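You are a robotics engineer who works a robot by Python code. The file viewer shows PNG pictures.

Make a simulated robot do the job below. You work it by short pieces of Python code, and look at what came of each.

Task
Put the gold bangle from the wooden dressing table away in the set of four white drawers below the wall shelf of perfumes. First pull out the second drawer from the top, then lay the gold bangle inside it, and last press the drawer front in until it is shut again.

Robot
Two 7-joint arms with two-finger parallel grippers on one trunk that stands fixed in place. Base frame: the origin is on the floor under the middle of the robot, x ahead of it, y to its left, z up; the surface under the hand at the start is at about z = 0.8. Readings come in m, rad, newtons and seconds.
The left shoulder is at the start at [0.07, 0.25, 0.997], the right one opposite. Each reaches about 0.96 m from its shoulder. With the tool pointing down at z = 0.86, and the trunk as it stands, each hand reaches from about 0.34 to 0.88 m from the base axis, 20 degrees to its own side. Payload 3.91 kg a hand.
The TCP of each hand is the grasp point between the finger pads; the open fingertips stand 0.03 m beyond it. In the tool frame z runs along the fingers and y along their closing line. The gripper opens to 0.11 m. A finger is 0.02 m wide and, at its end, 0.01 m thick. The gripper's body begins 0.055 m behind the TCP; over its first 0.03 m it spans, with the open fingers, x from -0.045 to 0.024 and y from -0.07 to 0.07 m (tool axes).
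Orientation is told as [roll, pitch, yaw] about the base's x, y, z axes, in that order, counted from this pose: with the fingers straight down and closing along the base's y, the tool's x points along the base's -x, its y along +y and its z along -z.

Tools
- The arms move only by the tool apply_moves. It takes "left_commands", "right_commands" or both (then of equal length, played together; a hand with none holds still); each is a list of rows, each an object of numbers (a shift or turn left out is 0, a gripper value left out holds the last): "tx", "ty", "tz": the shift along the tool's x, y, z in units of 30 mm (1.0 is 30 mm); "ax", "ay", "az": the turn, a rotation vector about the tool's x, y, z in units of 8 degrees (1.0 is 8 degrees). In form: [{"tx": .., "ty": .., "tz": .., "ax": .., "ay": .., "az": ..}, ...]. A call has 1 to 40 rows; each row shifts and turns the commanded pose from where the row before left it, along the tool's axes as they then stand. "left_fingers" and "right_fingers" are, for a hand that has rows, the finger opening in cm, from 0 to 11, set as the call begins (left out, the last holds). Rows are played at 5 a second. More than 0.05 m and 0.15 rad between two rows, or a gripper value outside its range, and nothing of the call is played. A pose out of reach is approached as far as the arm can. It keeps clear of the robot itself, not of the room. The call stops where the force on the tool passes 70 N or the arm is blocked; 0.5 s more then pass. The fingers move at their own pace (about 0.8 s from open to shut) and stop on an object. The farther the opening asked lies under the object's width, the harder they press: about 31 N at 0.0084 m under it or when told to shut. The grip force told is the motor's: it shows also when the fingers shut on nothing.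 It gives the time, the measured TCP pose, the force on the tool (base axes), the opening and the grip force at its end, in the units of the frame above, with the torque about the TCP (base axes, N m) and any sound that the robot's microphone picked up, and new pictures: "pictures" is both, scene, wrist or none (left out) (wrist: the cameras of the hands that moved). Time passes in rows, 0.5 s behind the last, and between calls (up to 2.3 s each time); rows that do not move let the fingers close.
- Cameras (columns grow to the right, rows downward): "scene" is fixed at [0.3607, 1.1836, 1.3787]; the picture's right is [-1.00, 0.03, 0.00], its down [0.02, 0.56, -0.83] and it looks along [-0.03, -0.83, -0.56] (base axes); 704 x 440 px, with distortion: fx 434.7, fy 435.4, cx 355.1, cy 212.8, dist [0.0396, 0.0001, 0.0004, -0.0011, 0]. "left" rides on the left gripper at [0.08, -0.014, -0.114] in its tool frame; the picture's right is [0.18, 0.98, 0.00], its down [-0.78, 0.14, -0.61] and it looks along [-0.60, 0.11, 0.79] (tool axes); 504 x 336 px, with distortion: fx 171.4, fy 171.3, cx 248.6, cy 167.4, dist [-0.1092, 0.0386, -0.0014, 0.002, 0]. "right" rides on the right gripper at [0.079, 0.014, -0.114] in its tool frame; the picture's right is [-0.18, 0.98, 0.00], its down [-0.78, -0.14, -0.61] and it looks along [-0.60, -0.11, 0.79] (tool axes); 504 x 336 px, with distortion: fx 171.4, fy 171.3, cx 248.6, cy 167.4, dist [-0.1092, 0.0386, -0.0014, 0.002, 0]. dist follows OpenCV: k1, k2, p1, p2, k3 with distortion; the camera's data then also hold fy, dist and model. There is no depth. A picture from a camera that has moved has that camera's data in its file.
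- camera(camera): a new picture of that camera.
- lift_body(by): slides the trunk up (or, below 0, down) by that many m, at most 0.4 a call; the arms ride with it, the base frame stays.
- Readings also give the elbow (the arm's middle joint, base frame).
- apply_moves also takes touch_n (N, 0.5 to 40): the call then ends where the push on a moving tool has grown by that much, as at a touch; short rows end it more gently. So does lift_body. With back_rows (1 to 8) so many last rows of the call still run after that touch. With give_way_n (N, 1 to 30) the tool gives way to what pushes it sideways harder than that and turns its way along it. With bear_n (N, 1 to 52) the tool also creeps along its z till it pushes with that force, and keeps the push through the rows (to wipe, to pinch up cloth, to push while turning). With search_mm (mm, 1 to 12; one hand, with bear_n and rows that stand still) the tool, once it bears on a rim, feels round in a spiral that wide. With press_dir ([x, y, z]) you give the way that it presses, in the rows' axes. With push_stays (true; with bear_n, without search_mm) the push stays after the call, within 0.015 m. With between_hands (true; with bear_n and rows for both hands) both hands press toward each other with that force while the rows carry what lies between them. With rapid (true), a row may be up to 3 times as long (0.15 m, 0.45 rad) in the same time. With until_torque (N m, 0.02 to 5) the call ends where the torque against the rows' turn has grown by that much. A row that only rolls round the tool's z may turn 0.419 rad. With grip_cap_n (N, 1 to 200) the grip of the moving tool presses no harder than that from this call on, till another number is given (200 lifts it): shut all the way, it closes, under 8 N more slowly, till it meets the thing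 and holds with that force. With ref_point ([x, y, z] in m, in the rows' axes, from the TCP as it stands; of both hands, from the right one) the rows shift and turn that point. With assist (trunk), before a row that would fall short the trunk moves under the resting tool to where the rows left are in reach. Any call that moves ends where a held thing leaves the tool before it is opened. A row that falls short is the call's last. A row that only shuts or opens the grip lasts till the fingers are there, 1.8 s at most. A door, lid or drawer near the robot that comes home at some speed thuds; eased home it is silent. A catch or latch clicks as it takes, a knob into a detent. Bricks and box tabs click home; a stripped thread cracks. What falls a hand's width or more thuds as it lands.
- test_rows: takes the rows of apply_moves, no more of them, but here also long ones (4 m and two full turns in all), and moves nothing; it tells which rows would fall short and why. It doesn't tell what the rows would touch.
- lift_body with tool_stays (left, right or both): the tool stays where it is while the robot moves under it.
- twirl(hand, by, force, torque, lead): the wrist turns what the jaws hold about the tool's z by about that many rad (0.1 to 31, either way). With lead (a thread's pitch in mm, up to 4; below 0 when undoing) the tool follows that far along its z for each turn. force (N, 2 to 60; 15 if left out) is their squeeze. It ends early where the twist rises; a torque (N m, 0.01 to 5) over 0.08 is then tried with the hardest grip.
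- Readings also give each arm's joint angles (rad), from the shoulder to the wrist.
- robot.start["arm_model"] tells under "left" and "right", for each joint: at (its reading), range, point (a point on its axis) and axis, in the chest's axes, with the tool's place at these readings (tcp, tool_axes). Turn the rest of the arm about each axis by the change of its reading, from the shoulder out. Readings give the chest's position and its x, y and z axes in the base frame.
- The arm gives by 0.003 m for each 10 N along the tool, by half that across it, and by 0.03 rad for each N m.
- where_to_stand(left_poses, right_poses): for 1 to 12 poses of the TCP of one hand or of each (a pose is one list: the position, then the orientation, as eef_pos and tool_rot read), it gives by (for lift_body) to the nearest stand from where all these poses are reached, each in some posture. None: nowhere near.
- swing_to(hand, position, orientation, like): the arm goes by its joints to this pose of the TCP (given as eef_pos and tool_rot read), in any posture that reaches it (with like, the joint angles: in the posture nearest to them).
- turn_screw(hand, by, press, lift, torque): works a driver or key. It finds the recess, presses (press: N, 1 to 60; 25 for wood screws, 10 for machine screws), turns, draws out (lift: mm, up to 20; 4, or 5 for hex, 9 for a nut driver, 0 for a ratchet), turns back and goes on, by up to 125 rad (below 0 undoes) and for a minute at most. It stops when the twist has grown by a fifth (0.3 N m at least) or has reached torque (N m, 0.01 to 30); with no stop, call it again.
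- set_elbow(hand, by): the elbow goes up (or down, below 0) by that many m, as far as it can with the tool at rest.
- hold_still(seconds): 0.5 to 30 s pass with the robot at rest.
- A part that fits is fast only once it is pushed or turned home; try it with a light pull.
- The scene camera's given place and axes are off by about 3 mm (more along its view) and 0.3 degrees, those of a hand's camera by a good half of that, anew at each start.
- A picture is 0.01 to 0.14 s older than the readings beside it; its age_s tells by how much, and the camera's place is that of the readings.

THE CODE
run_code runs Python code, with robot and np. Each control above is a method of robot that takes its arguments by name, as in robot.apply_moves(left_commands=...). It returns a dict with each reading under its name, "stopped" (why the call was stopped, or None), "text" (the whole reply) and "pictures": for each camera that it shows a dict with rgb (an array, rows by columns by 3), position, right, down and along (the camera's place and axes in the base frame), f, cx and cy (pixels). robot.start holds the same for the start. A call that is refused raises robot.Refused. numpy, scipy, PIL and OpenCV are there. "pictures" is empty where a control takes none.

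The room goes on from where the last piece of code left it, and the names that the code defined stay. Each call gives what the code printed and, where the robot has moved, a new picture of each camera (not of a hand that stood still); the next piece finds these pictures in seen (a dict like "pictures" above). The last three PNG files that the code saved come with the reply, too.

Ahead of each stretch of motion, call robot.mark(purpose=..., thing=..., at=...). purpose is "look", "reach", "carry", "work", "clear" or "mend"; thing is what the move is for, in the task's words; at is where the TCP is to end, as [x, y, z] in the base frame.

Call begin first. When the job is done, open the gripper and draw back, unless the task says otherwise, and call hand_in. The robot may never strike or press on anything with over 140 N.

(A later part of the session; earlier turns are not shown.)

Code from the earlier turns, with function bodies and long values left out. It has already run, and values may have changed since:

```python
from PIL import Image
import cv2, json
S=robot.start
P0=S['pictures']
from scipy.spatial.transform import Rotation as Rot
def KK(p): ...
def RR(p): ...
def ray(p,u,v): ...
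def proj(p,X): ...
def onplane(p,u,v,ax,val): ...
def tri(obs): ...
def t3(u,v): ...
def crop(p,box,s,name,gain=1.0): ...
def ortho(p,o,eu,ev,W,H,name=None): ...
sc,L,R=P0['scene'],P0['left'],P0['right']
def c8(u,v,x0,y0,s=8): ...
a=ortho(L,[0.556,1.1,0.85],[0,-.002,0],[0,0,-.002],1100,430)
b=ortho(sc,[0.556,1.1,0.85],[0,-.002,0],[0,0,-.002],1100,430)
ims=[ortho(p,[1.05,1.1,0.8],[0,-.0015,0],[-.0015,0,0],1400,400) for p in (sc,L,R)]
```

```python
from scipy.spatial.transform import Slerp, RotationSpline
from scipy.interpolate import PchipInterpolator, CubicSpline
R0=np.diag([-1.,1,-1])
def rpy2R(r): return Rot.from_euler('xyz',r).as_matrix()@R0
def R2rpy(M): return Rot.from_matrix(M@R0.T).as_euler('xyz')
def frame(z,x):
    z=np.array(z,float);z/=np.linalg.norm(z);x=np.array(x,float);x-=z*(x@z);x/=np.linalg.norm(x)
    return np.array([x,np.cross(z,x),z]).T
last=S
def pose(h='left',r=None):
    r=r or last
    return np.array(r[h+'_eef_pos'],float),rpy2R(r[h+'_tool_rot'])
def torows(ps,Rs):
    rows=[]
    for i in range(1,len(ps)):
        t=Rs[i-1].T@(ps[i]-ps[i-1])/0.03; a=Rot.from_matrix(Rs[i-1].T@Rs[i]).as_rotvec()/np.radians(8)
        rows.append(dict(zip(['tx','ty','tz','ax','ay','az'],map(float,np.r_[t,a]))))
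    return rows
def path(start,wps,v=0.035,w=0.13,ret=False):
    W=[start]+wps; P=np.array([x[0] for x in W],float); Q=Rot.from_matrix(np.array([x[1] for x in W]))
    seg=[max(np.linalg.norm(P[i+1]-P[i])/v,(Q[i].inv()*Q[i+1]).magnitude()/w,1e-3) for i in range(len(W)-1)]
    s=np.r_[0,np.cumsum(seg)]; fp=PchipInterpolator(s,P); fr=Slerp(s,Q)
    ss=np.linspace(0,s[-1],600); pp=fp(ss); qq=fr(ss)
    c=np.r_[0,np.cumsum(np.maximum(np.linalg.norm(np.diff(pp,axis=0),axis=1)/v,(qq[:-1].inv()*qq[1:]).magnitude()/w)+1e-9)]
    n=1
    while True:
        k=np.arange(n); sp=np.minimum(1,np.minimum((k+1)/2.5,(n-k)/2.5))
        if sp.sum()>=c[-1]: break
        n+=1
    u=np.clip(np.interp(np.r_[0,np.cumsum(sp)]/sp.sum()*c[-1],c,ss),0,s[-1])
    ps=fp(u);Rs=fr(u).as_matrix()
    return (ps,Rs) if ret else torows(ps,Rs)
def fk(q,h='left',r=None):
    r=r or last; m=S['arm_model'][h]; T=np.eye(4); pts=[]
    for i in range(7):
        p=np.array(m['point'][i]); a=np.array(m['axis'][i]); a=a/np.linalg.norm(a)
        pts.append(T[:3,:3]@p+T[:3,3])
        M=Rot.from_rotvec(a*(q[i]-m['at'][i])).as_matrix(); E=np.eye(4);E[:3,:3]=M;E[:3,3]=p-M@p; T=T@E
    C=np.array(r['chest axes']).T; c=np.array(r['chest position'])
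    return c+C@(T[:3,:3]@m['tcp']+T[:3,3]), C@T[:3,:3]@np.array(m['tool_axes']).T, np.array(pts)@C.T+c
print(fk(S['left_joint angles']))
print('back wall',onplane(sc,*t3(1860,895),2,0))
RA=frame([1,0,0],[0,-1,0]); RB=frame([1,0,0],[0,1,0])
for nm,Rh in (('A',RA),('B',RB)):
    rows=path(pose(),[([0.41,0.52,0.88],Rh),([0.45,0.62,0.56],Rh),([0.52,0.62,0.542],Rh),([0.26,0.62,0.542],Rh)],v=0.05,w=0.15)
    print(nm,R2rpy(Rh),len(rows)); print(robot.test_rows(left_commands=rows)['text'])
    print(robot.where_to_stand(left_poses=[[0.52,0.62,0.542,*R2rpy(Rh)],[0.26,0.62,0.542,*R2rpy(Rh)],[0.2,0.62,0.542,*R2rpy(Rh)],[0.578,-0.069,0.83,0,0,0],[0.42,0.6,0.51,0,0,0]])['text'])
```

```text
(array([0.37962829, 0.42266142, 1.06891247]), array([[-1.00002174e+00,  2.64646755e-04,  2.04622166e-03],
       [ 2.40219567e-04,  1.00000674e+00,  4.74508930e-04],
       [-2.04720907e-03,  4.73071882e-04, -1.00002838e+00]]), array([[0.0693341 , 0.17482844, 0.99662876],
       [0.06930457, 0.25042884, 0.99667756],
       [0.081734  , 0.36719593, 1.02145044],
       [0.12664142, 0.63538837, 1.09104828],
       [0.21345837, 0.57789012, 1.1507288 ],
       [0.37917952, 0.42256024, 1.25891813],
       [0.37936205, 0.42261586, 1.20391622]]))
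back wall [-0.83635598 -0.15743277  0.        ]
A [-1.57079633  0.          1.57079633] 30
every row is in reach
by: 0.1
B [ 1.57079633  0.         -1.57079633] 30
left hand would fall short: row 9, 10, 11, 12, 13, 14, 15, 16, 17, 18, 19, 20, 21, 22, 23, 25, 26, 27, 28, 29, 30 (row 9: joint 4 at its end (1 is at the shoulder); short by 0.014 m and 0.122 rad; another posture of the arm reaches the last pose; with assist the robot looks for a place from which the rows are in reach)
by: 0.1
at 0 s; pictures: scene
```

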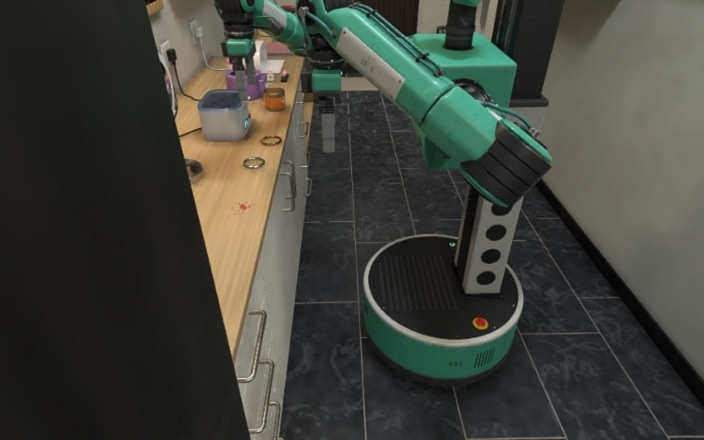

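```python
def show(r,hs=('left',)):
    print(r['text'])
def mv(**k):
    global last
    r=robot.apply_moves(**k); last={**last,**r}; print(r['text']); return r
robot.mark(purpose='reach',thing='second drawer from the top',at=[0.41,0.52,0.90])
r=mv(left_commands=path(pose(),[([0.41,0.52,0.90],RA)]),left_fingers=4.5,pictures='both')
P1=r['pictures']
def upview(p,name,yaw=0,pitch=0,f=500,W=1200,H=1100,gain=1.0):
    M=Rot.from_euler('ZY',[yaw,-pitch],degrees=True).as_matrix()
    im=ortho(p,p['position']+M@np.array([1,W/2/f,H/2/f]),M@np.array([0,-1/f,0]),M@np.array([0,0,-1/f]),W,H)
    Image.fromarray(np.clip(im*gain,0,255).astype(np.uint8)).save(name)
upview(P1['left'],'d.png',yaw=15,pitch=5,f=700,W=1000,H=1200)
```

```text
time: 4.7
left_eef_pos: [0.4097, 0.5205, 0.9005]
left_tool_rot: [-1.568, -0.001, 1.571]
left_force: [-0.3, -0.3, -0.7]
left_ft_torque: [0.03, 0.04, 0.0]
left_finger_gap: 0.0449
left_finger_force: 0.0
left_joint angles: [2.447, 2.503, -2.222, 2.391, 1.061, -0.45, 1.573]
left_elbow: [-0.121, 0.5009, 0.7514]
right_eef_pos: [0.5973, 0.08, 1.0374]
right_tool_rot: [-0.001, 0.001, 0.002]
right_force: [0.0, -0.2, -0.9]
right_ft_torque: [-0.03, -0.01, -0.01]
right_finger_gap: 0.1098
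right_finger_force: 0.1
right_joint angles: [1.737, -0.003, -1.161, 1.19, 1.58, -2.011, 1.229]
right_elbow: [0.4647, -0.2299, 1.0726]
left joints allow a turn about the tool's z of: [6.283, -1.571]
trunk travel left (down, up): [-0.432, 0.508]
chest position: [0.0034, 0.0018, 0.9972]
chest axes: [[1.0, 0.0, -0.0025], [0.0, 1.0, -0.0018], [0.0025, 0.0018, 1.0]]
at 5 s; pictures: scene, left, d.png
```

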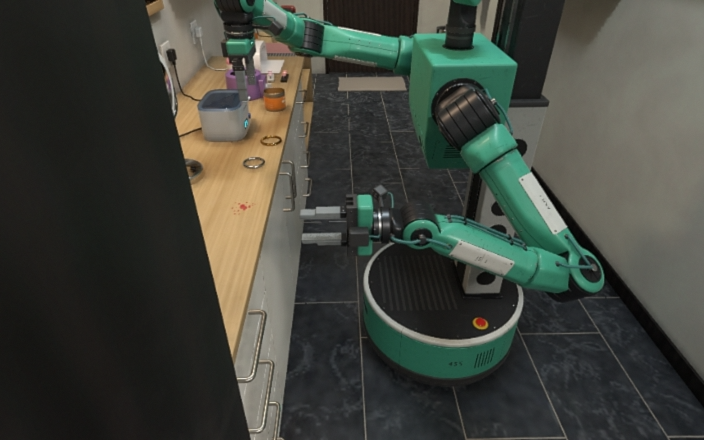

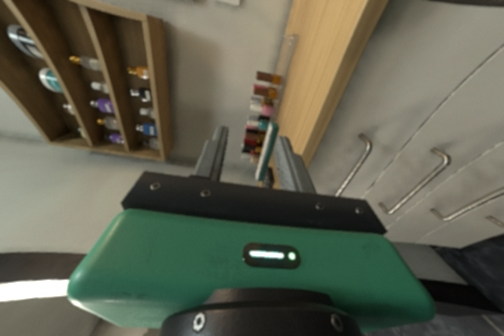

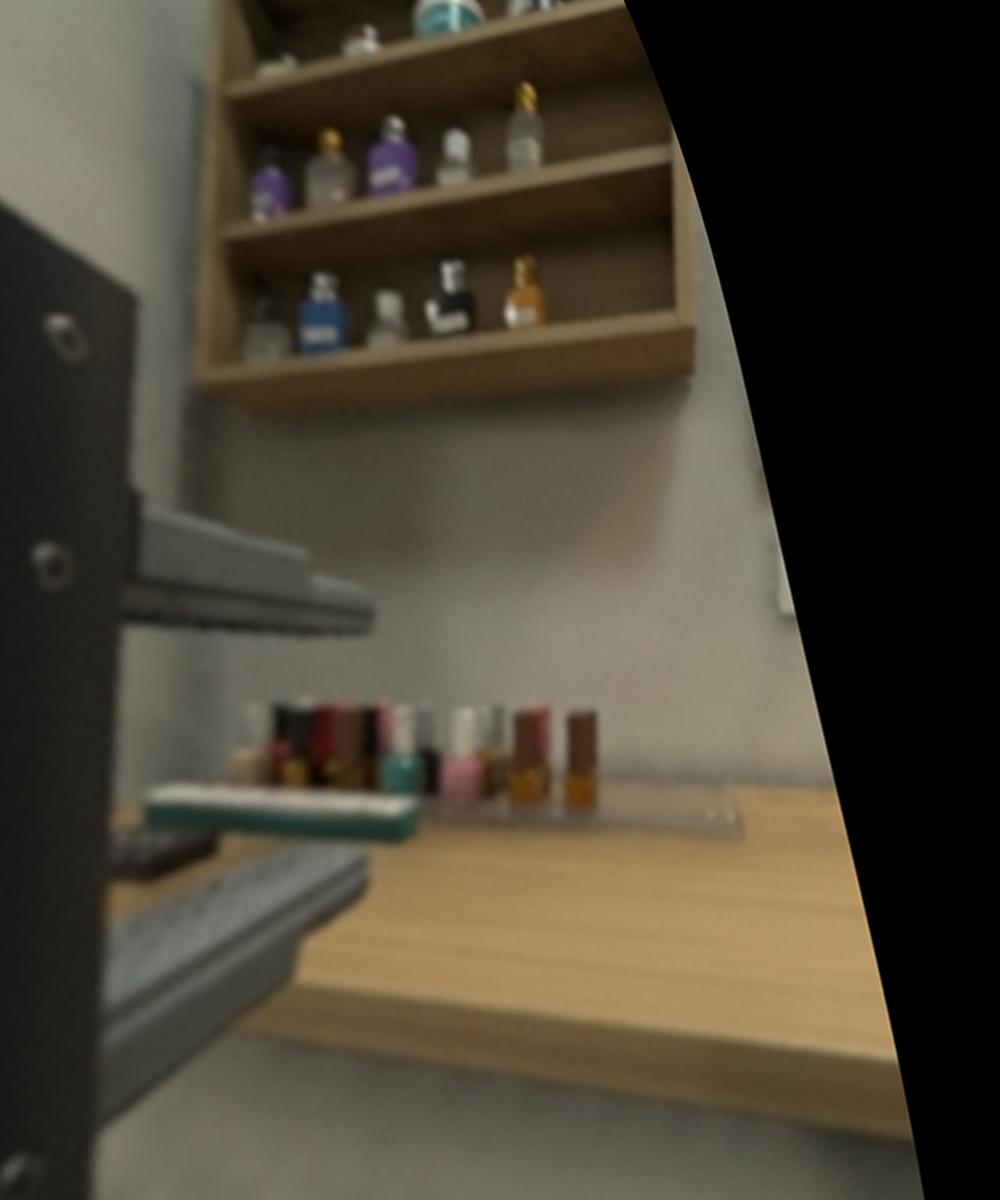

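```python
L1=P1['left']
def overlay(p,box,s,name,lines,gain=1.2):
    a=np.clip(p['rgb'].astype(float)*gain,0,255).astype(np.uint8)
    im=Image.fromarray(a).crop(box); im=np.array(im.resize((im.width*s,im.height*s),Image.BICUBIC))
    for ln in lines:
        ln=np.array(ln,float); X=np.vstack([np.linspace(ln[i],ln[i+1],12) for i in range(len(ln)-1)])
        uv=(proj(p,X)-box[:2]+.5)*s-.5
        cv2.polylines(im,[uv.round().astype(np.int32)],False,(255,0,0),1)
    Image.fromarray(im).save(name)
def hl(z,x=0.523,xf=0.556,y0=0.542,y1=0.702): return [[xf,y0,z],[x,y0,z],[x,y1,z],[xf,y1,z]]
overlay(L1,(320,110,504,240),7,'e.png',[hl(0.703),hl(0.542),hl(0.381)])
overlay(P1['scene'],(220,290,310,440),7,'f.png',[hl(0.703),hl(0.542),hl(0.381)])
for nm,ps in dict(h=[0.52,0.62,0.542,*R2rpy(RA)],h2=[0.26,0.62,0.542,*R2rpy(RA)],h3=[0.2,0.62,0.542,*R2rpy(RA)],b=[0.578,-0.069,0.83,0,0,0],b2=[0.578,-0.069,0.83,0,0,-0.7],b3=[0.578,-0.069,0.9,0,0,-0.7],d=[0.42,0.6,0.51,0,0,0]).items():
    print(nm,robot.where_to_stand(left_poses=[ps])['text'])
```

```text
h by: -0.1
h2 by: 0.0
h3 by: 0.0
b by: 0.1
b2 by: 0.1
b3 by: 0.1
d by: 0.0
at 5 s; pictures: scene, e.png, f.png
```

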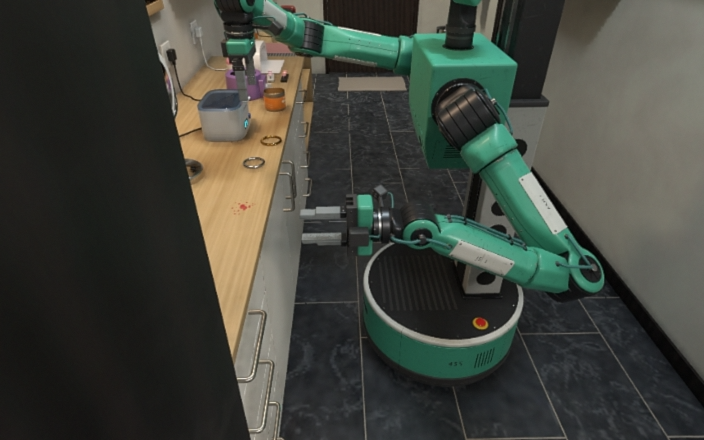

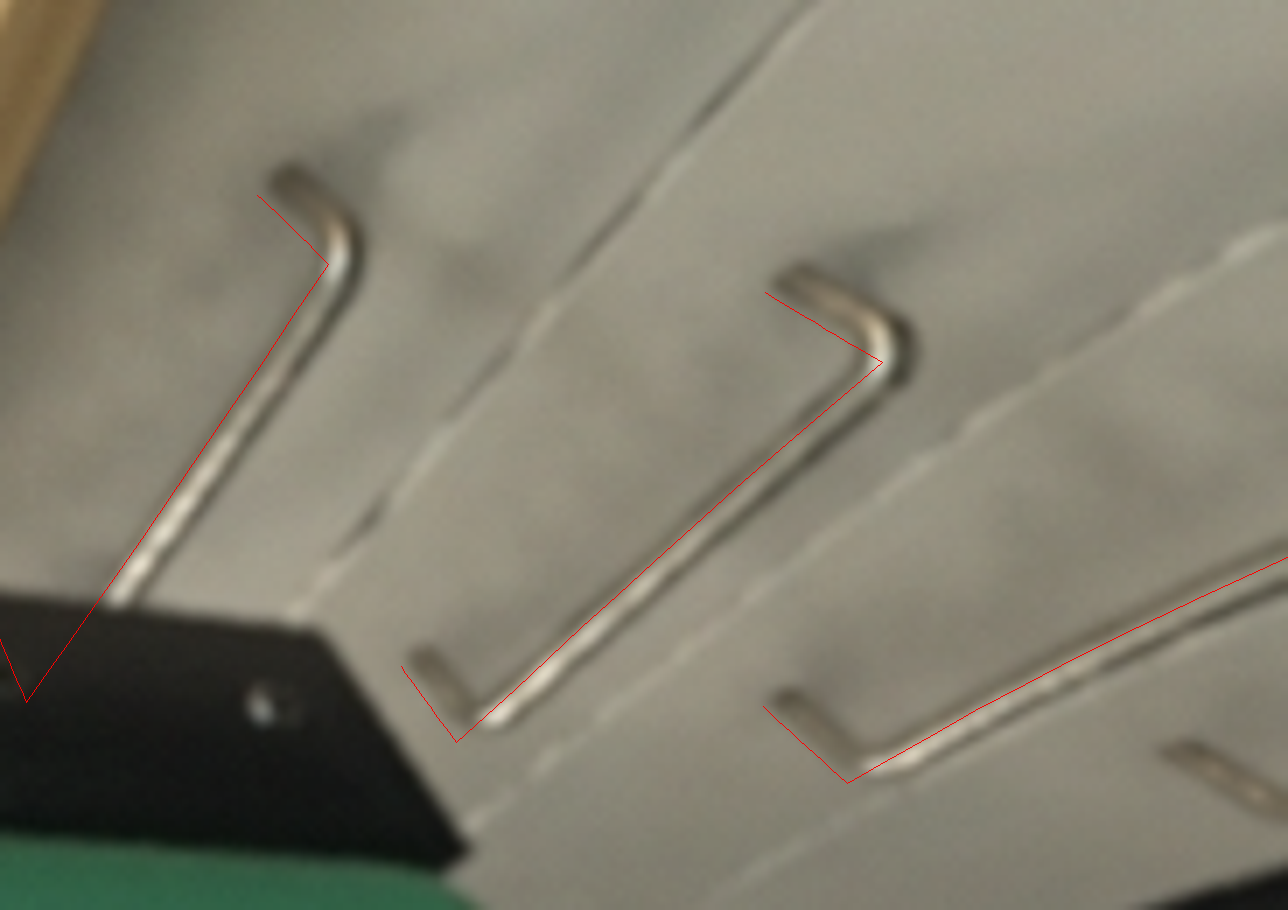

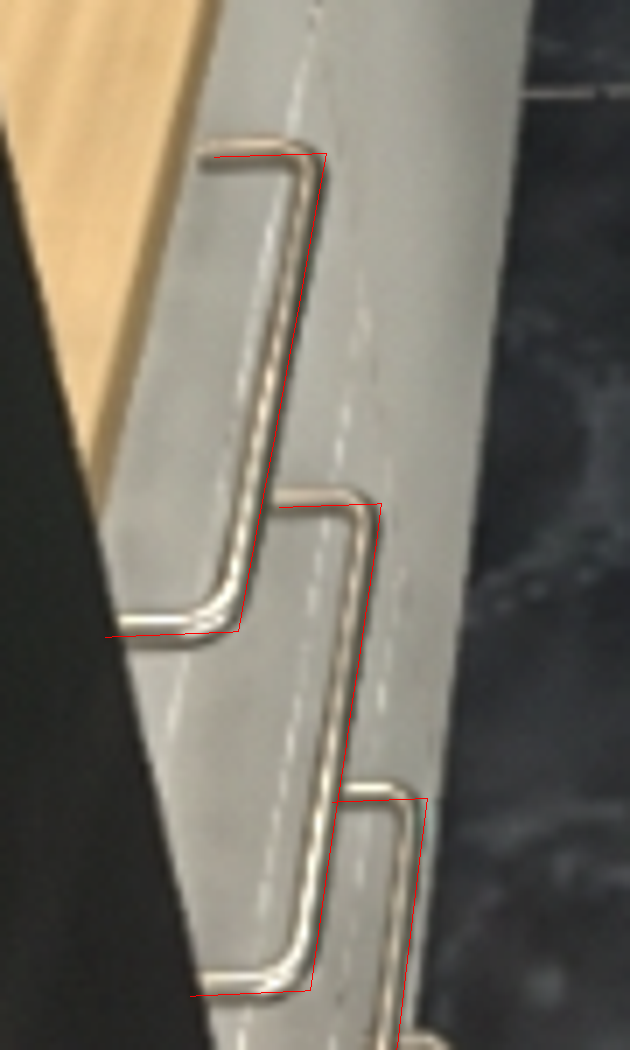

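```python
wp=[([0.425,0.605,0.61],RA),([0.47,0.619,0.539],RA)]
t=robot.test_rows(left_commands=path(pose(),wp+[([0.522,0.619,0.539],RA),([0.24,0.619,0.539],RA)]))['text'];print(t)
if 'every row' in t:
    robot.mark(purpose='reach',thing='second drawer from the top',at=[0.47,0.619,0.539])
    r=mv(left_commands=path(pose(),wp),pictures='both');P2=r['pictures']
    overlay(P2['left'],(150,20,360,200),6,'g.png',[hl(0.539,0.525,0.557,0.539,0.699)])
```

```text
every row is in reach
time: 8.2
left_eef_pos: [0.4713, 0.6178, 0.5408]
left_tool_rot: [-1.581, 0.004, 1.571]
left_force: [0.8, 0.7, 1.8]
left_ft_torque: [-0.02, 0.02, 0.0]
left_finger_gap: 0.0449
left_finger_force: 0.1
left_joint angles: [0.86, 1.248, -2.154, 1.375, 1.77, 1.295, 1.494]
left_elbow: [0.1705, 0.6224, 0.8938]
right_eef_pos: [0.5973, 0.0801, 1.0373]
right_tool_rot: [-0.001, 0.001, 0.002]
right_force: [0.7, 0.5, 0.5]
right_ft_torque: [0.02, 0.0, 0.03]
right_finger_gap: 0.1098
right_finger_force: 0.1
right_joint angles: [1.74, -0.002, -1.159, 1.192, 1.581, -2.014, 1.23]
right_elbow: [0.4643, -0.2289, 1.0697]
left joints allow a turn about the tool's z of: [4.538, -1.396]
trunk travel left (down, up): [-0.432, 0.508]
chest position: [0.0033, 0.0025, 0.995]
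chest axes: [[1.0, 0.0001, -0.0035], [-0.0001, 1.0, -0.0024], [0.0035, 0.0024, 1.0]]
at 8 s; pictures: scene, left, g.png
```

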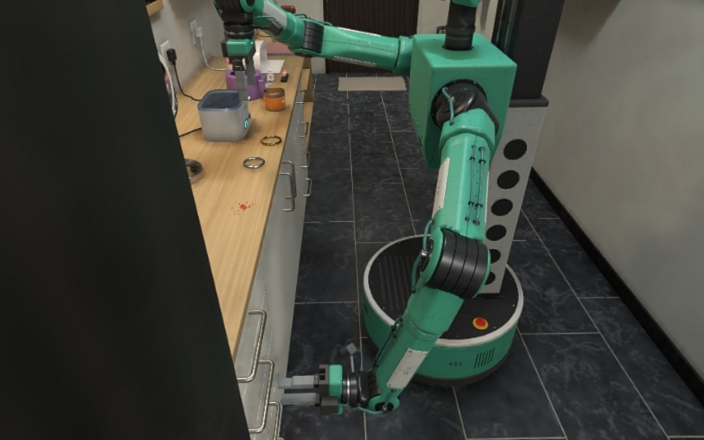

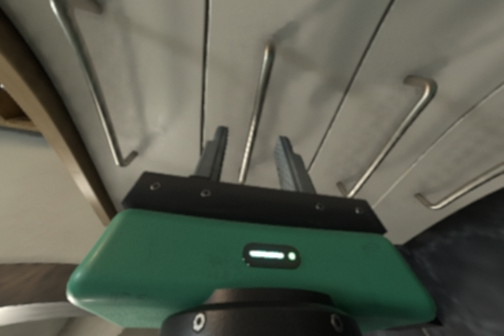

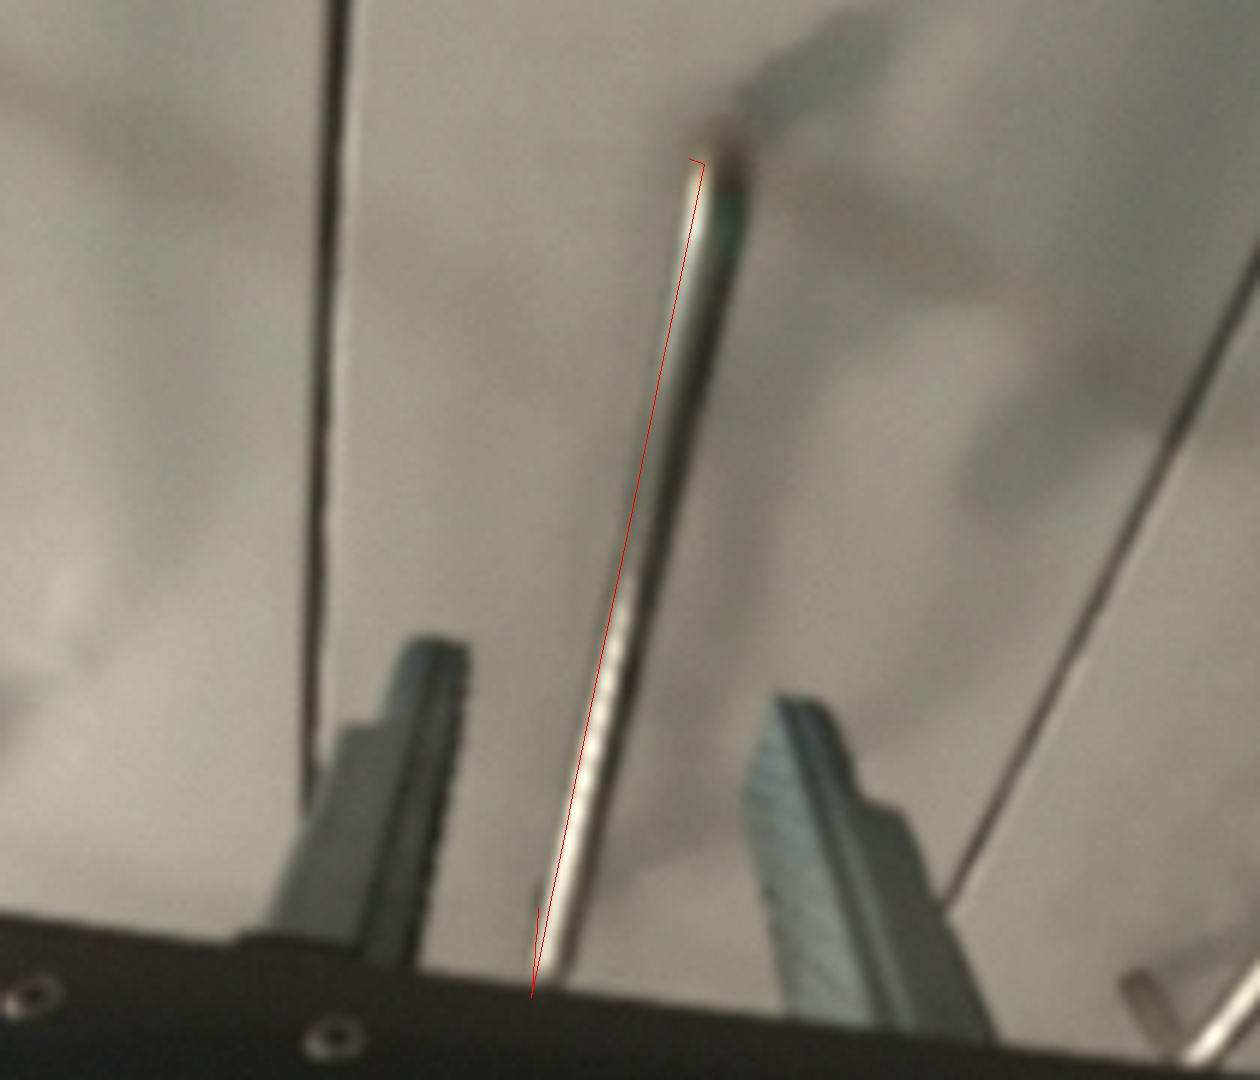

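```python
L2=P2['left'];p,M=pose()
for s_ in (-1,1):
    print((proj(L2,p+M@np.array([0.01,s_*0.0225,0.03]))-[150,20]+.5)*6-.5)
crop(L2,(30,0,270,200),5,'h.png',1.2);crop(L2,(290,40,504,230),5,'i.png',1.2)
print('h2 right foot',tri([(L1,*c8(795,278,320,110,7)),(L2,*c8(712,150,150,20,6))]))
print('h3 left foot',tri([(L1,*c8(783,700,320,110,7)),(L2,*c8(1137,985,150,20,6))]))
for uv in [(705,280),(665,480),(612,740),(570,930)]: print(onplane(L2,*c8(*uv,150,20,6),0,0.525))
```

```text
[[449.32777094 658.07765493]]
[[736.94389563 704.62993189]]
h2 right foot (array([0.5575, 0.5372, 0.5355]), [0.0, 0.0])
h3 left foot (array([0.5577, 0.6975, 0.3744]), [0.0011, 0.0011])
[0.525      0.55309736 0.53542931]
[0.525      0.58242089 0.53474372]
[0.525      0.63073371 0.53386082]
[0.525      0.67780539 0.53374262]
at 8 s; pictures: h.png, i.png
```

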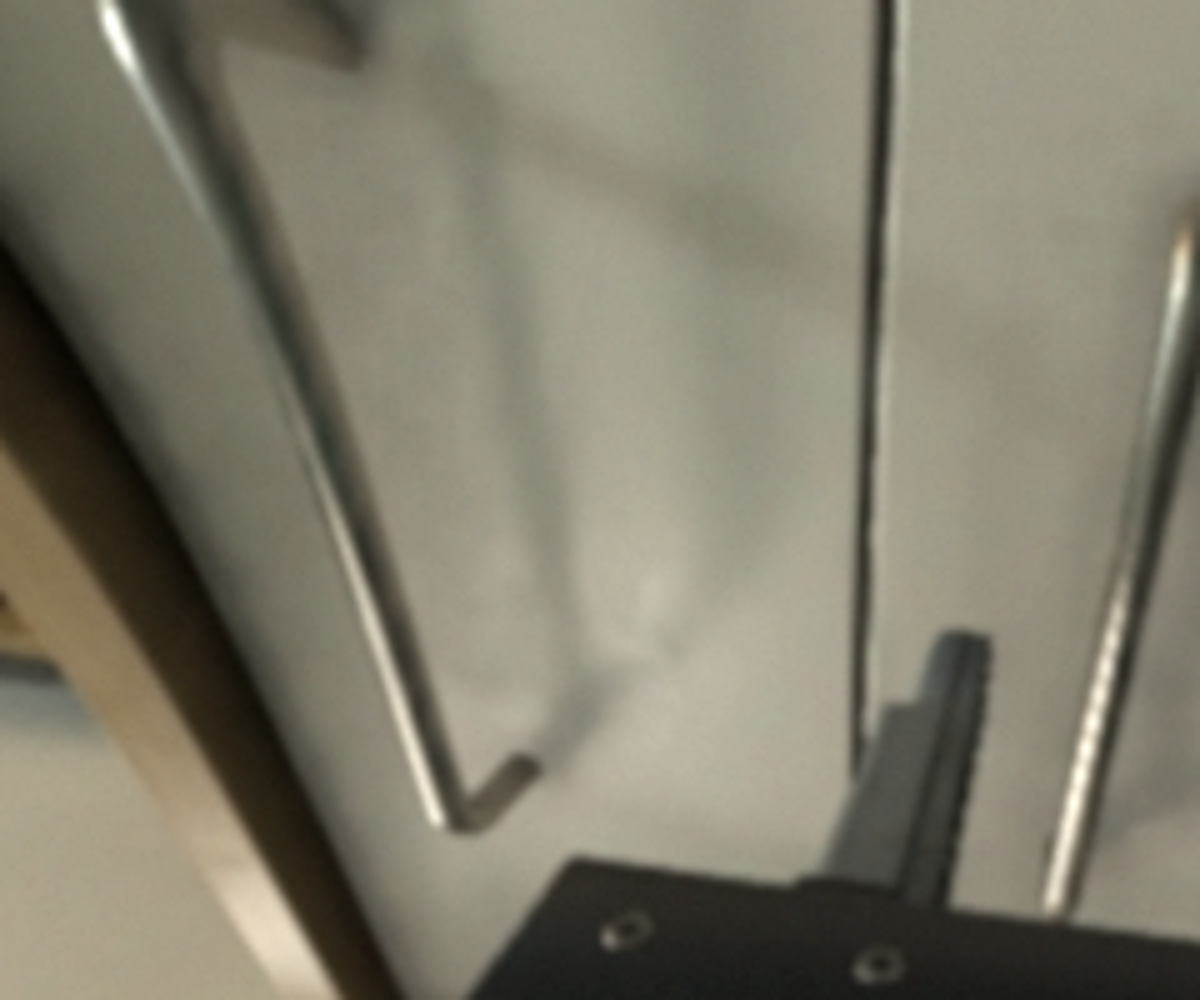

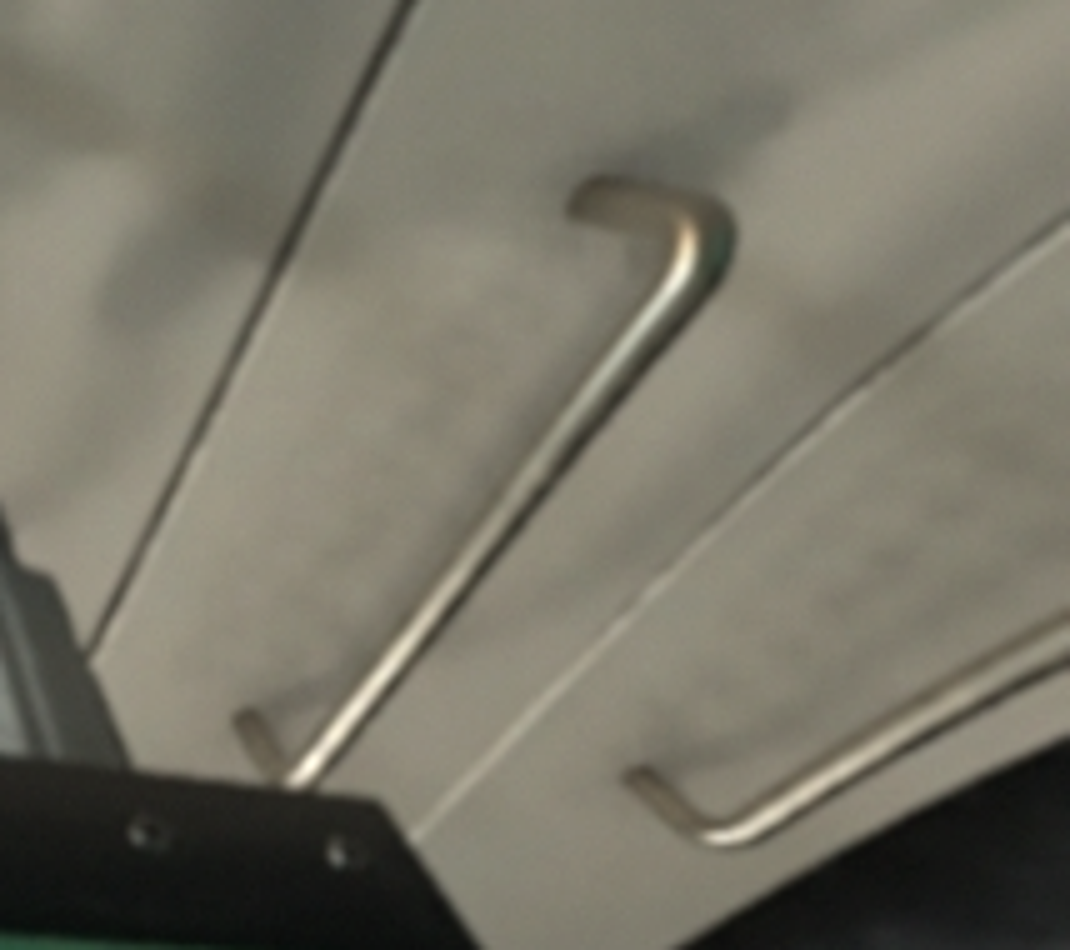

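```python
def brief(r,hs=('left',)):
    print('\n'.join(l for l in r['text'].split('\n') if not (l.startswith('chest axes') or l.startswith('trunk') or (l.startswith('right') and 'right' not in hs))))
def mv(hs=('left',),**k):
    global last
    r=robot.apply_moves(**k); last={**last,**r}; brief(r,hs); return r
robot.mark(purpose='reach',thing='second drawer from the top',at=[0.519,0.618,0.5385])
r=mv(left_commands=path(pose(),[([0.519,0.618,0.5385],RA)],v=0.02))
if not r['stopped'] and np.linalg.norm(r['left_force'])<6:
    r=mv(left_commands=[{'tx':0}],left_fingers=0)
```

```text
time: 9.3
left_eef_pos: [0.5198, 0.618, 0.5367]
left_tool_rot: [-1.569, -0.005, 1.571]
left_force: [0.2, 0.1, -0.2]
left_ft_torque: [-0.02, 0.01, -0.01]
left_finger_gap: 0.0449
left_finger_force: 0.0
left_joint angles: [0.887, 1.194, -2.108, 1.295, 1.782, 1.201, 1.51]
left_elbow: [0.191, 0.6152, 0.885]
left joints allow a turn about the tool's z of: [4.538, -1.396]
chest position: [0.0034, 0.0024, 0.9951]
time: 10.1
left_eef_pos: [0.5193, 0.6175, 0.5362]
left_tool_rot: [-1.568, -0.003, 1.571]
left_force: [0.3, -1.5, 0.6]
left_mean force: [0.15, -0.38, 0.19]
left_ft_torque: [0.03, 0.04, 0.01]
left_finger_gap: 0.0098
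left_finger_force: 31.0
left_joint angles: [0.887, 1.196, -2.108, 1.297, 1.782, 1.201, 1.51]
left_elbow: [0.191, 0.6152, 0.885]
left joints allow a turn about the tool's z of: [4.538, -1.396]
chest position: [0.0035, 0.0024, 0.9951]
at 10 s; pictures: scene, left
```

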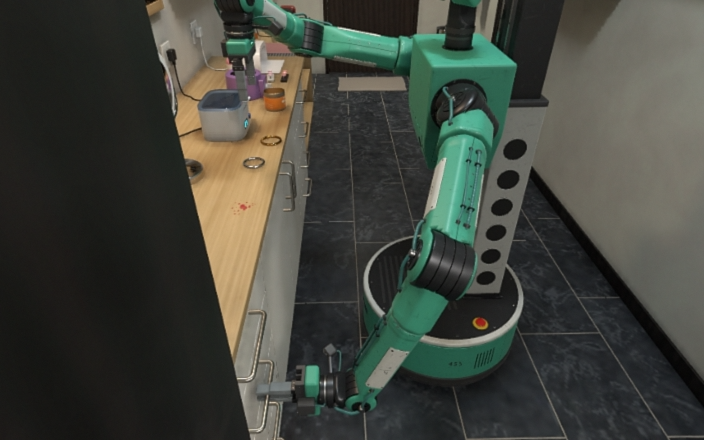

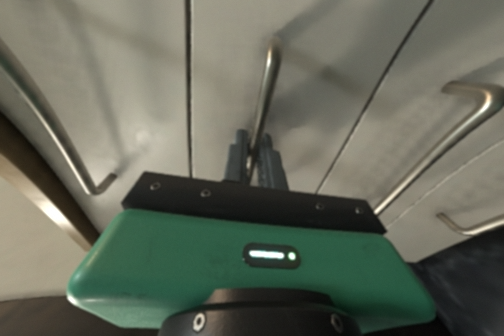

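```python
robot.mark(purpose='work',thing='second drawer from the top',at=[0.27,0.618,0.5365])
steps=[.004,.008,.012]+[.016]*12+[.012,.009,.006,.004,.003]
print(sum(steps))
p,M=pose();d=M.T@np.array([-1,0,0.])
rows=[dict(tx=float(d[0]*s/.03),ty=float(d[1]*s/.03),tz=float(d[2]*s/.03)) for s in steps]
r=mv(left_commands=rows,give_way_n=6,pictures='both');P3=r['pictures']
crop(P3['scene'],(200,240,460,440),5,'j.png',1.2)
```

```text
0.25
time: 14.5
left_eef_pos: [0.2704, 0.616, 0.5374]
left_tool_rot: [-1.566, -0.002, 1.573]
left_force: [3.0, -3.3, -4.7]
left_ft_torque: [-0.03, 0.0, 0.06]
left_finger_gap: 0.01
left_finger_force: 31.4
left_joint angles: [0.503, 1.379, -2.149, 1.529, 1.669, 1.649, 1.449]
left_elbow: [0.1029, 0.6386, 0.909]
left joints allow a turn about the tool's z of: [4.363, -1.396]
chest position: [0.0029, 0.0022, 0.9962]
at 15 s; pictures: scene, left, j.png
```

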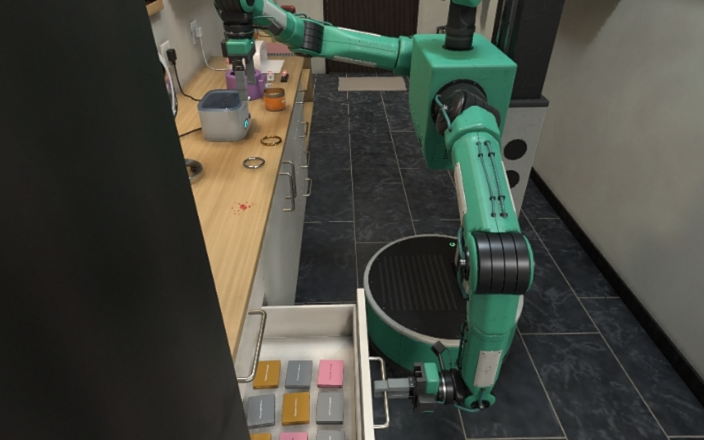

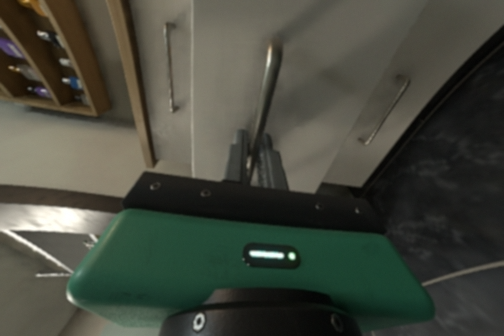

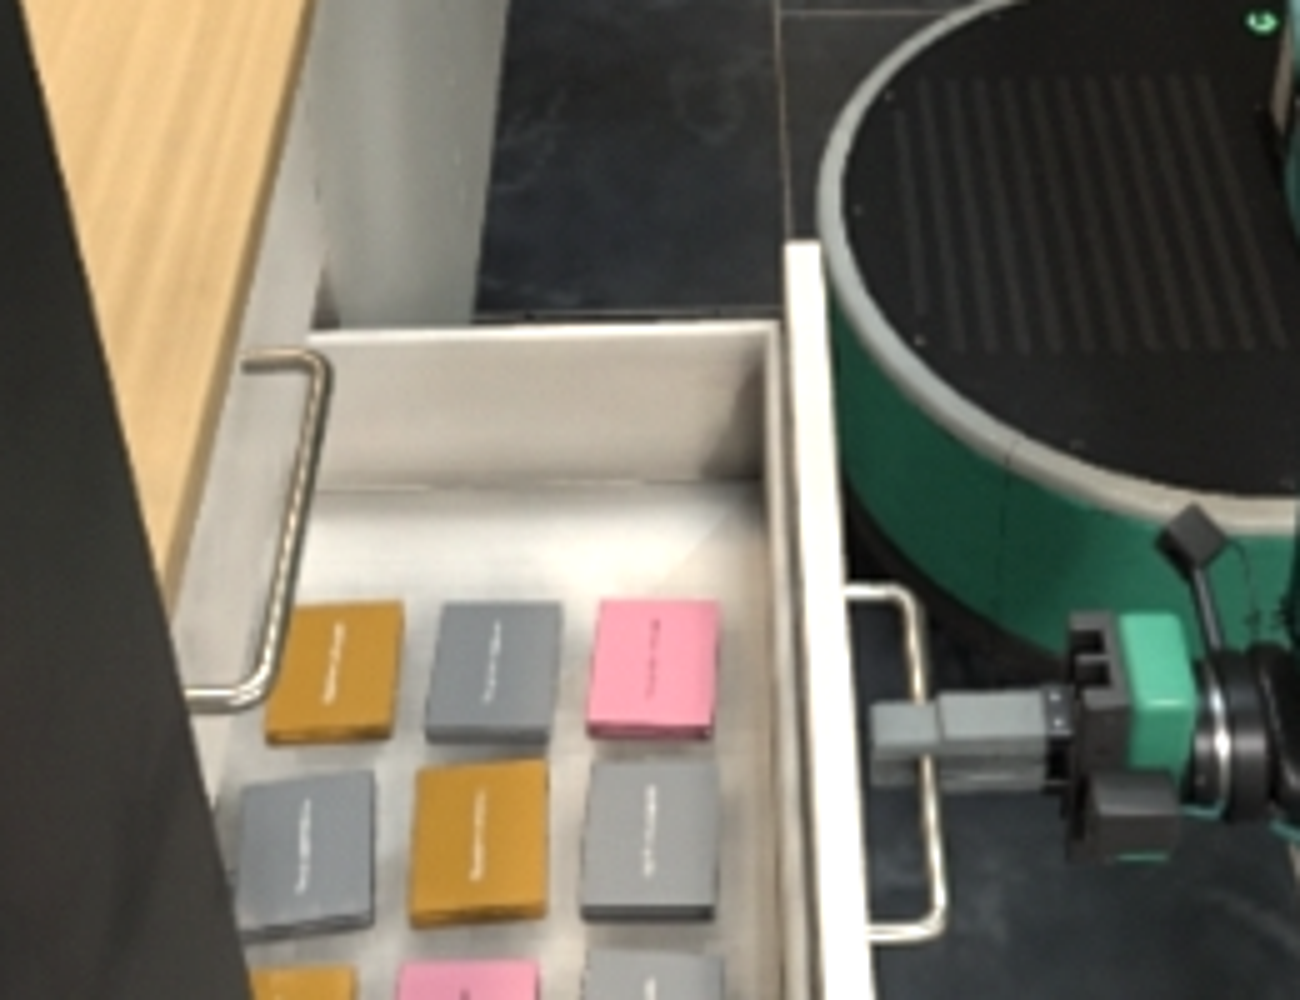

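```python
s3=P3['scene'];f=lambda u,v:c8(u,v,200,240,5)
print('front top corner',onplane(s3,*f(787,243),2,0.616),onplane(s3,*f(820,243),2,0.616))
for y in (0.39,0.40,0.41,0.42):
    print(y,'wall top',onplane(s3,*f(540,333),1,y).round(3),'wall foot',onplane(s3,*f(540,485),1,y).round(3))
for z in (0.475,0.485,0.495):
    print(z,[onplane(s3,*f(*uv),2,z).round(3) for uv in [(540,485),(760,482),(445,601),(561,601),(428,730),(428,743)]])
ims=[ortho(p,[0.75,0.12,0.804],[0,-.0006,0],[-.0006,0,0],560,400) for p in (s3,L,R)]
Image.fromarray(np.hstack(ims)).save('k.png')
crop(R,(148,72,200,120),16,'l.png')
```

```text
front top corner [0.32871184 0.3902708  0.616     ] [0.31227148 0.39083982 0.616     ]
0.39 wall top [0.455 0.39  0.558] wall foot [0.462 0.39  0.443]
0.4 wall top [0.454 0.4   0.568] wall foot [0.46  0.4   0.454]
0.41 wall top [0.453 0.41  0.578] wall foot [0.459 0.41  0.466]
0.42 wall top [0.451 0.42  0.589] wall foot [0.458 0.42  0.478]
0.475 [array([0.458, 0.417, 0.475]), array([0.344, 0.42 , 0.475]), array([0.501, 0.487, 0.475]), array([0.444, 0.489, 0.475]), array([0.502, 0.558, 0.475]), array([0.501, 0.565, 0.475])]
0.485 [array([0.457, 0.426, 0.485]), array([0.344, 0.428, 0.485]), array([0.499, 0.495, 0.485]), array([0.443, 0.497, 0.485]), array([0.5  , 0.565, 0.485]), array([0.5  , 0.572, 0.485])]
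0.495 [array([0.456, 0.434, 0.495]), array([0.344, 0.437, 0.495]), array([0.498, 0.503, 0.495]), array([0.442, 0.505, 0.495]), array([0.499, 0.572, 0.495]), array([0.498, 0.578, 0.495])]
at 15 s; pictures: k.png, l.png
```

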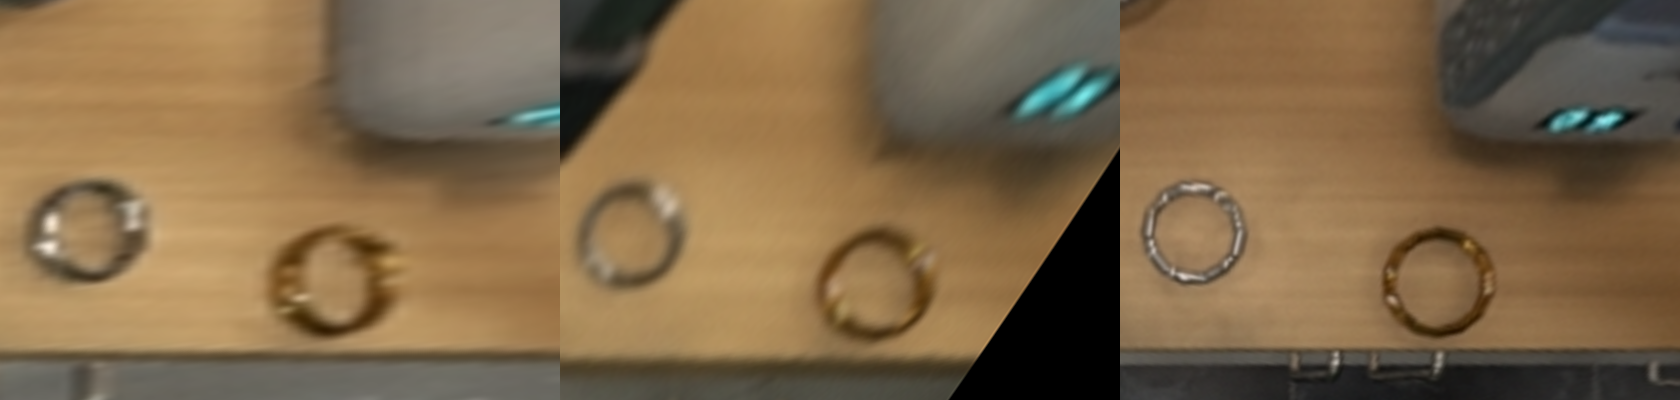

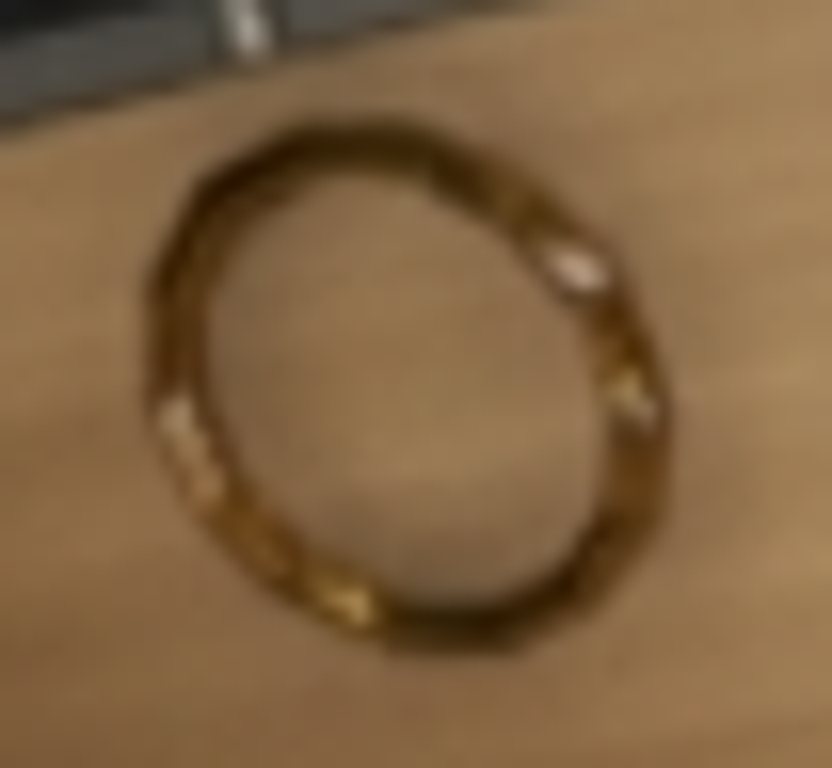

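```python
def sl(A,B,t): return Slerp([0,1],Rot.from_matrix(np.array([A,B])))(t).as_matrix()
Z=dict(tx=0.,ty=0.,tz=0.,ax=0.,ay=0.,az=0.)
RD=rpy2R([0,0,0]); RP=rpy2R([0,0,np.pi/2])
B=np.array([0.581,-0.071,0.802])
back=(np.array([0.222,0.616,0.539]),RA)
r1=path(pose(),[back],v=0.025)
wpB=[([0.235,0.585,0.68],sl(RA,RD,.3)),([0.38,0.38,0.87],sl(RA,RD,.7)),([0.555,0.02,0.925],RD),([B[0],B[1],0.885],RD)]
r2=path(back,wpB,v=0.04)
rr=path(pose('right'),[([0.50,-0.33,1.045],RD)],v=0.035)
r3=path(wpB[-1],[([B[0],B[1],0.83],RD)],v=0.05)
print(len(r1),len(r2),len(r3),len(rr))
Lr=r1+r2+r3; Rr=[Z]*len(r1)+rr; Rr+=[Z]*(len(Lr)-len(Rr))
print(robot.test_rows(left_commands=Lr,right_commands=Rr)['text'])
```

```text
4 28 3 14
left hand would fall short: row 19, 20, 21, 22, 23, 24, 25, 26, 27, 28, 29, 30, 31 (row 19: joint 2, 7 at its end (1 is at the shoulder); short by 0.036 m and 0.07 rad; the last pose is in reach with the trunk moved by 0.05 m; with assist the robot looks for a place from which the rows are in reach)
at 15 s; pictures: scene
```

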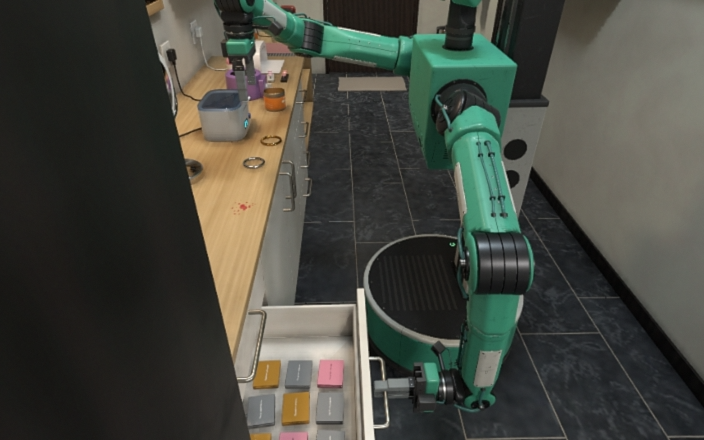

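```python
from scipy.optimize import least_squares
rng=np.array(S['arm_model']['left']['range'])
def ik(p,M,q0,wq=0.01):
    def res(q):
        a,b,_=fk(q); return np.r_[(a-p)*3,Rot.from_matrix(b@M.T).as_rotvec(),wq*(q-q0)]
    s=least_squares(res,np.clip(q0,rng[:,0]+.03,rng[:,1]-.03),bounds=(rng[:,0]+.02,rng[:,1]-.02))
    return s.x,np.linalg.norm(s.fun[:6])
qn=np.array(last['left_joint angles'])
qb,e=ik(back[0],RA,qn);print(qb.round(2),e)
for yaw in (-0.6,0,0.6,1.57):
  for q0 in ([1.7,0,-1.3,1.2,1.6,-1.8,0.],[1.2,0,-1.0,1.2,1.6,-1.8,1.],[2.0,0,-1.8,1.2,1.6,-1.5,1.]):
    q,e=ik(B+[0,0,.03],rpy2R([0,0,yaw]),np.array(q0));print(yaw,q.round(2),round(e,4),fk(q)[2][3].round(2))
for q0 in ([0.9,.8,-1.6,1.6,1.6,-.5,1.4],[1.5,.8,-2.2,1.6,1.6,-.5,1.4]):
    q,e=ik(np.array([.435,.456,.505]),RP,np.array(q0));print(q.round(2),round(e,4),fk(q)[2][3].round(2))
qg,e=ik(B+[0,0,.09],RD,np.array([1.7,0,-1.3,1.2,1.6,-1.8,1.]))
for t in np.linspace(0,1,11):
    q=qb+(qg-qb)*t;a,b,c=fk(q);print(q.round(2),a.round(3),b[:,2].round(2),b[:,0].round(2),c[3].round(2))
```

```text
[ 0.43  1.37 -2.18  1.52  1.67  1.76  1.45] 2.3669964669356325e-05
-0.6 [ 1.5   0.12 -1.41  1.44  1.48 -1.71  0.71] 0.0001 [0.47 0.28 0.97]
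-0.6 [ 1.37  0.09 -1.23  1.44  1.32 -1.86  0.69] 0.0001 [0.46 0.27 0.92]
-0.6 [ 1.75  0.12 -1.75  1.44  1.77 -1.44  0.7 ] 0.0001 [0.46 0.28 1.07]
0 [ 1.49  0.12 -1.39  1.44  1.46 -1.73  1.31] 0.0002 [0.47 0.28 0.97]
0 [ 1.34  0.07 -1.19  1.44  1.28 -1.89  1.28] 0.0001 [0.46 0.26 0.91]
0 [ 1.78  0.11 -1.79  1.44  1.8  -1.41  1.29] 0.0001 [0.46 0.28 1.08]
0.6 [ 1.46  0.11 -1.36  1.44  1.43 -1.76  1.91] 0.0003 [0.47 0.28 0.96]
0.6 [ 1.3   0.06 -1.13  1.44  1.22 -1.94  1.86] 0.0001 [0.46 0.25 0.9 ]
0.6 [ 1.82  0.1  -1.83  1.44  1.85 -1.38  1.88] 0.0002 [0.46 0.27 1.09]
1.57 [ 1.35  0.08 -1.21  1.44  1.3  -1.88  2.85] 0.0004 [0.46 0.26 0.92]
1.57 [ 1.25  0.03 -1.07  1.44  1.16 -1.99  2.81] 0.0003 [0.45 0.25 0.88]
1.57 [ 1.91  0.07 -1.96  1.44  1.97 -1.27  2.81] 0.0003 [0.45 0.26 1.12]
[ 0.94  1.25 -1.65  1.78  1.19 -0.97  2.22] 0.0003 [0.18 0.62 0.91]
[ 1.47  1.17 -2.33  1.78  1.29 -0.76  2.32] 0.0003 [0.24 0.61 0.97]
[ 0.43  1.37 -2.18  1.52  1.67  1.76  1.45] [0.222 0.616 0.539] [ 1.  0. -0.] [-0. -1.  0.] [0.1  0.64 0.9 ]
[ 0.54  1.24 -2.1   1.51  1.66  1.41  1.44] [0.326 0.539 0.473] [ 0.98 -0.12 -0.14] [-0.1  -0.99  0.09] [0.14 0.62 0.87]
[ 0.66  1.12 -2.02  1.5   1.65  1.05  1.43] [0.424 0.446 0.439] [ 0.93 -0.27 -0.27] [-0.23 -0.96  0.16] [0.18 0.6  0.84]
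[ 0.78  0.99 -1.94  1.49  1.64  0.7   1.41] [0.511 0.346 0.435] [ 0.82 -0.43 -0.37] [-0.38 -0.9   0.21] [0.23 0.57 0.82]
[ 0.89  0.86 -1.86  1.48  1.62  0.35  1.4 ] [0.578 0.247 0.459] [ 0.68 -0.57 -0.47] [-0.52 -0.82  0.23] [0.28 0.54 0.82]
[ 1.01  0.74 -1.78  1.47  1.61 -0.01  1.38] [0.624 0.154 0.505] [ 0.5  -0.65 -0.57] [-0.66 -0.71  0.23] [0.33 0.5  0.83]
[ 1.13  0.61 -1.7   1.46  1.6  -0.36  1.37] [0.649 0.075 0.568] [ 0.32 -0.67 -0.67] [-0.79 -0.58  0.2 ] [0.37 0.46 0.85]
[ 1.24  0.49 -1.62  1.45  1.59 -0.71  1.36] [0.653 0.013 0.641] [ 0.16 -0.6  -0.78] [-0.89 -0.44  0.16] [0.41 0.42 0.88]
[ 1.36  0.36 -1.54  1.44  1.58 -1.07  1.34] [ 0.641 -0.031  0.72 ] [ 0.04 -0.46 -0.89] [-0.95 -0.29  0.1 ] [0.44 0.37 0.92]
[ 1.47  0.24 -1.45  1.43  1.57 -1.42  1.33] [ 0.616 -0.058  0.804] [-0.01 -0.25 -0.97] [-0.99 -0.14  0.05] [0.46 0.32 0.96]
[ 1.59  0.11 -1.37  1.42  1.56 -1.77  1.31] [ 0.581 -0.071  0.892] [-0.  0. -1.] [-1.  0.  0.] [0.47 0.27 1.01]
at 15 s; pictures: none, as the robot has not moved
```

```python
def ikpos(p,q0):
    w=np.array([.003,.003,.05,.003,1,1,1])
    s=least_squares(lambda q:np.r_[(fk(q)[0]-p)*3,w*(q-q0)],q0,bounds=(rng[:,0],rng[:,1]));return s.x
def mk(spec):
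    out=[]
    for p,q3,q6 in spec:
        q=ikpos(np.array(p),np.array([1.2,1.0,q3,1.8,1.62,q6,1.4]));a,b,c=fk(q)
        print(q.round(2),a.round(3),b[:,2].round(2),b[:,0].round(2),c[3].round(2));out.append((np.array(p),Rot.from_matrix(b).as_matrix()))
    return out
wpB=mk([([0.232,0.585,0.66],-2.15,0.95),([0.29,0.48,0.76],-2.05,0.0),([0.385,0.34,0.85],-1.9,-0.9),([0.50,0.13,0.91],-1.65,-1.5)])+[([B[0],B[1],0.885],RD)]
r2=path(back,wpB,v=0.04)
Lr=r1+r2+r3; Rr=[Z]*len(r1)+rr; Rr+=[Z]*(len(Lr)-len(Rr));print(len(Lr))
print(robot.test_rows(left_commands=Lr,right_commands=Rr)['text'])
```

```text
[ 0.76  1.96 -2.15  2.12  1.62  0.95  1.4 ] [0.232 0.585 0.66 ] [ 0.92  0.09 -0.39] [ 0.14 -0.98  0.11] [-0.03  0.63  1.09]
[ 1.35  2.33 -2.05  2.44  1.62  0.    1.4 ] [0.29 0.48 0.76] [ 0.85 -0.17 -0.5 ] [-0.04 -0.97  0.26] [-0.19  0.55  1.04]
[ 1.92  1.85 -1.9   2.49  1.62 -0.9   1.4 ] [0.385 0.34  0.85 ] [ 0.49 -0.48 -0.73] [-0.71 -0.7  -0.02] [-0.01  0.64  0.96]
[ 1.89  0.71 -1.65  2.11  1.62 -1.5   1.4 ] [0.5  0.13 0.91] [ 0.23 -0.02 -0.97] [-0.97 -0.   -0.23] [0.37 0.49 1.09]
36
left hand would fall short: row 16, 22, 23, 24, 25, 26, 27, 28, 29, 30, 31, 32, 33 (row 16: joint 4 at its end (1 is at the shoulder); short by 0.029 m and 0.122 rad; the last pose is in reach with the trunk moved by 0.05 m; with assist the robot looks for a place from which the rows are in reach)
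at 15 s; pictures: scene
```

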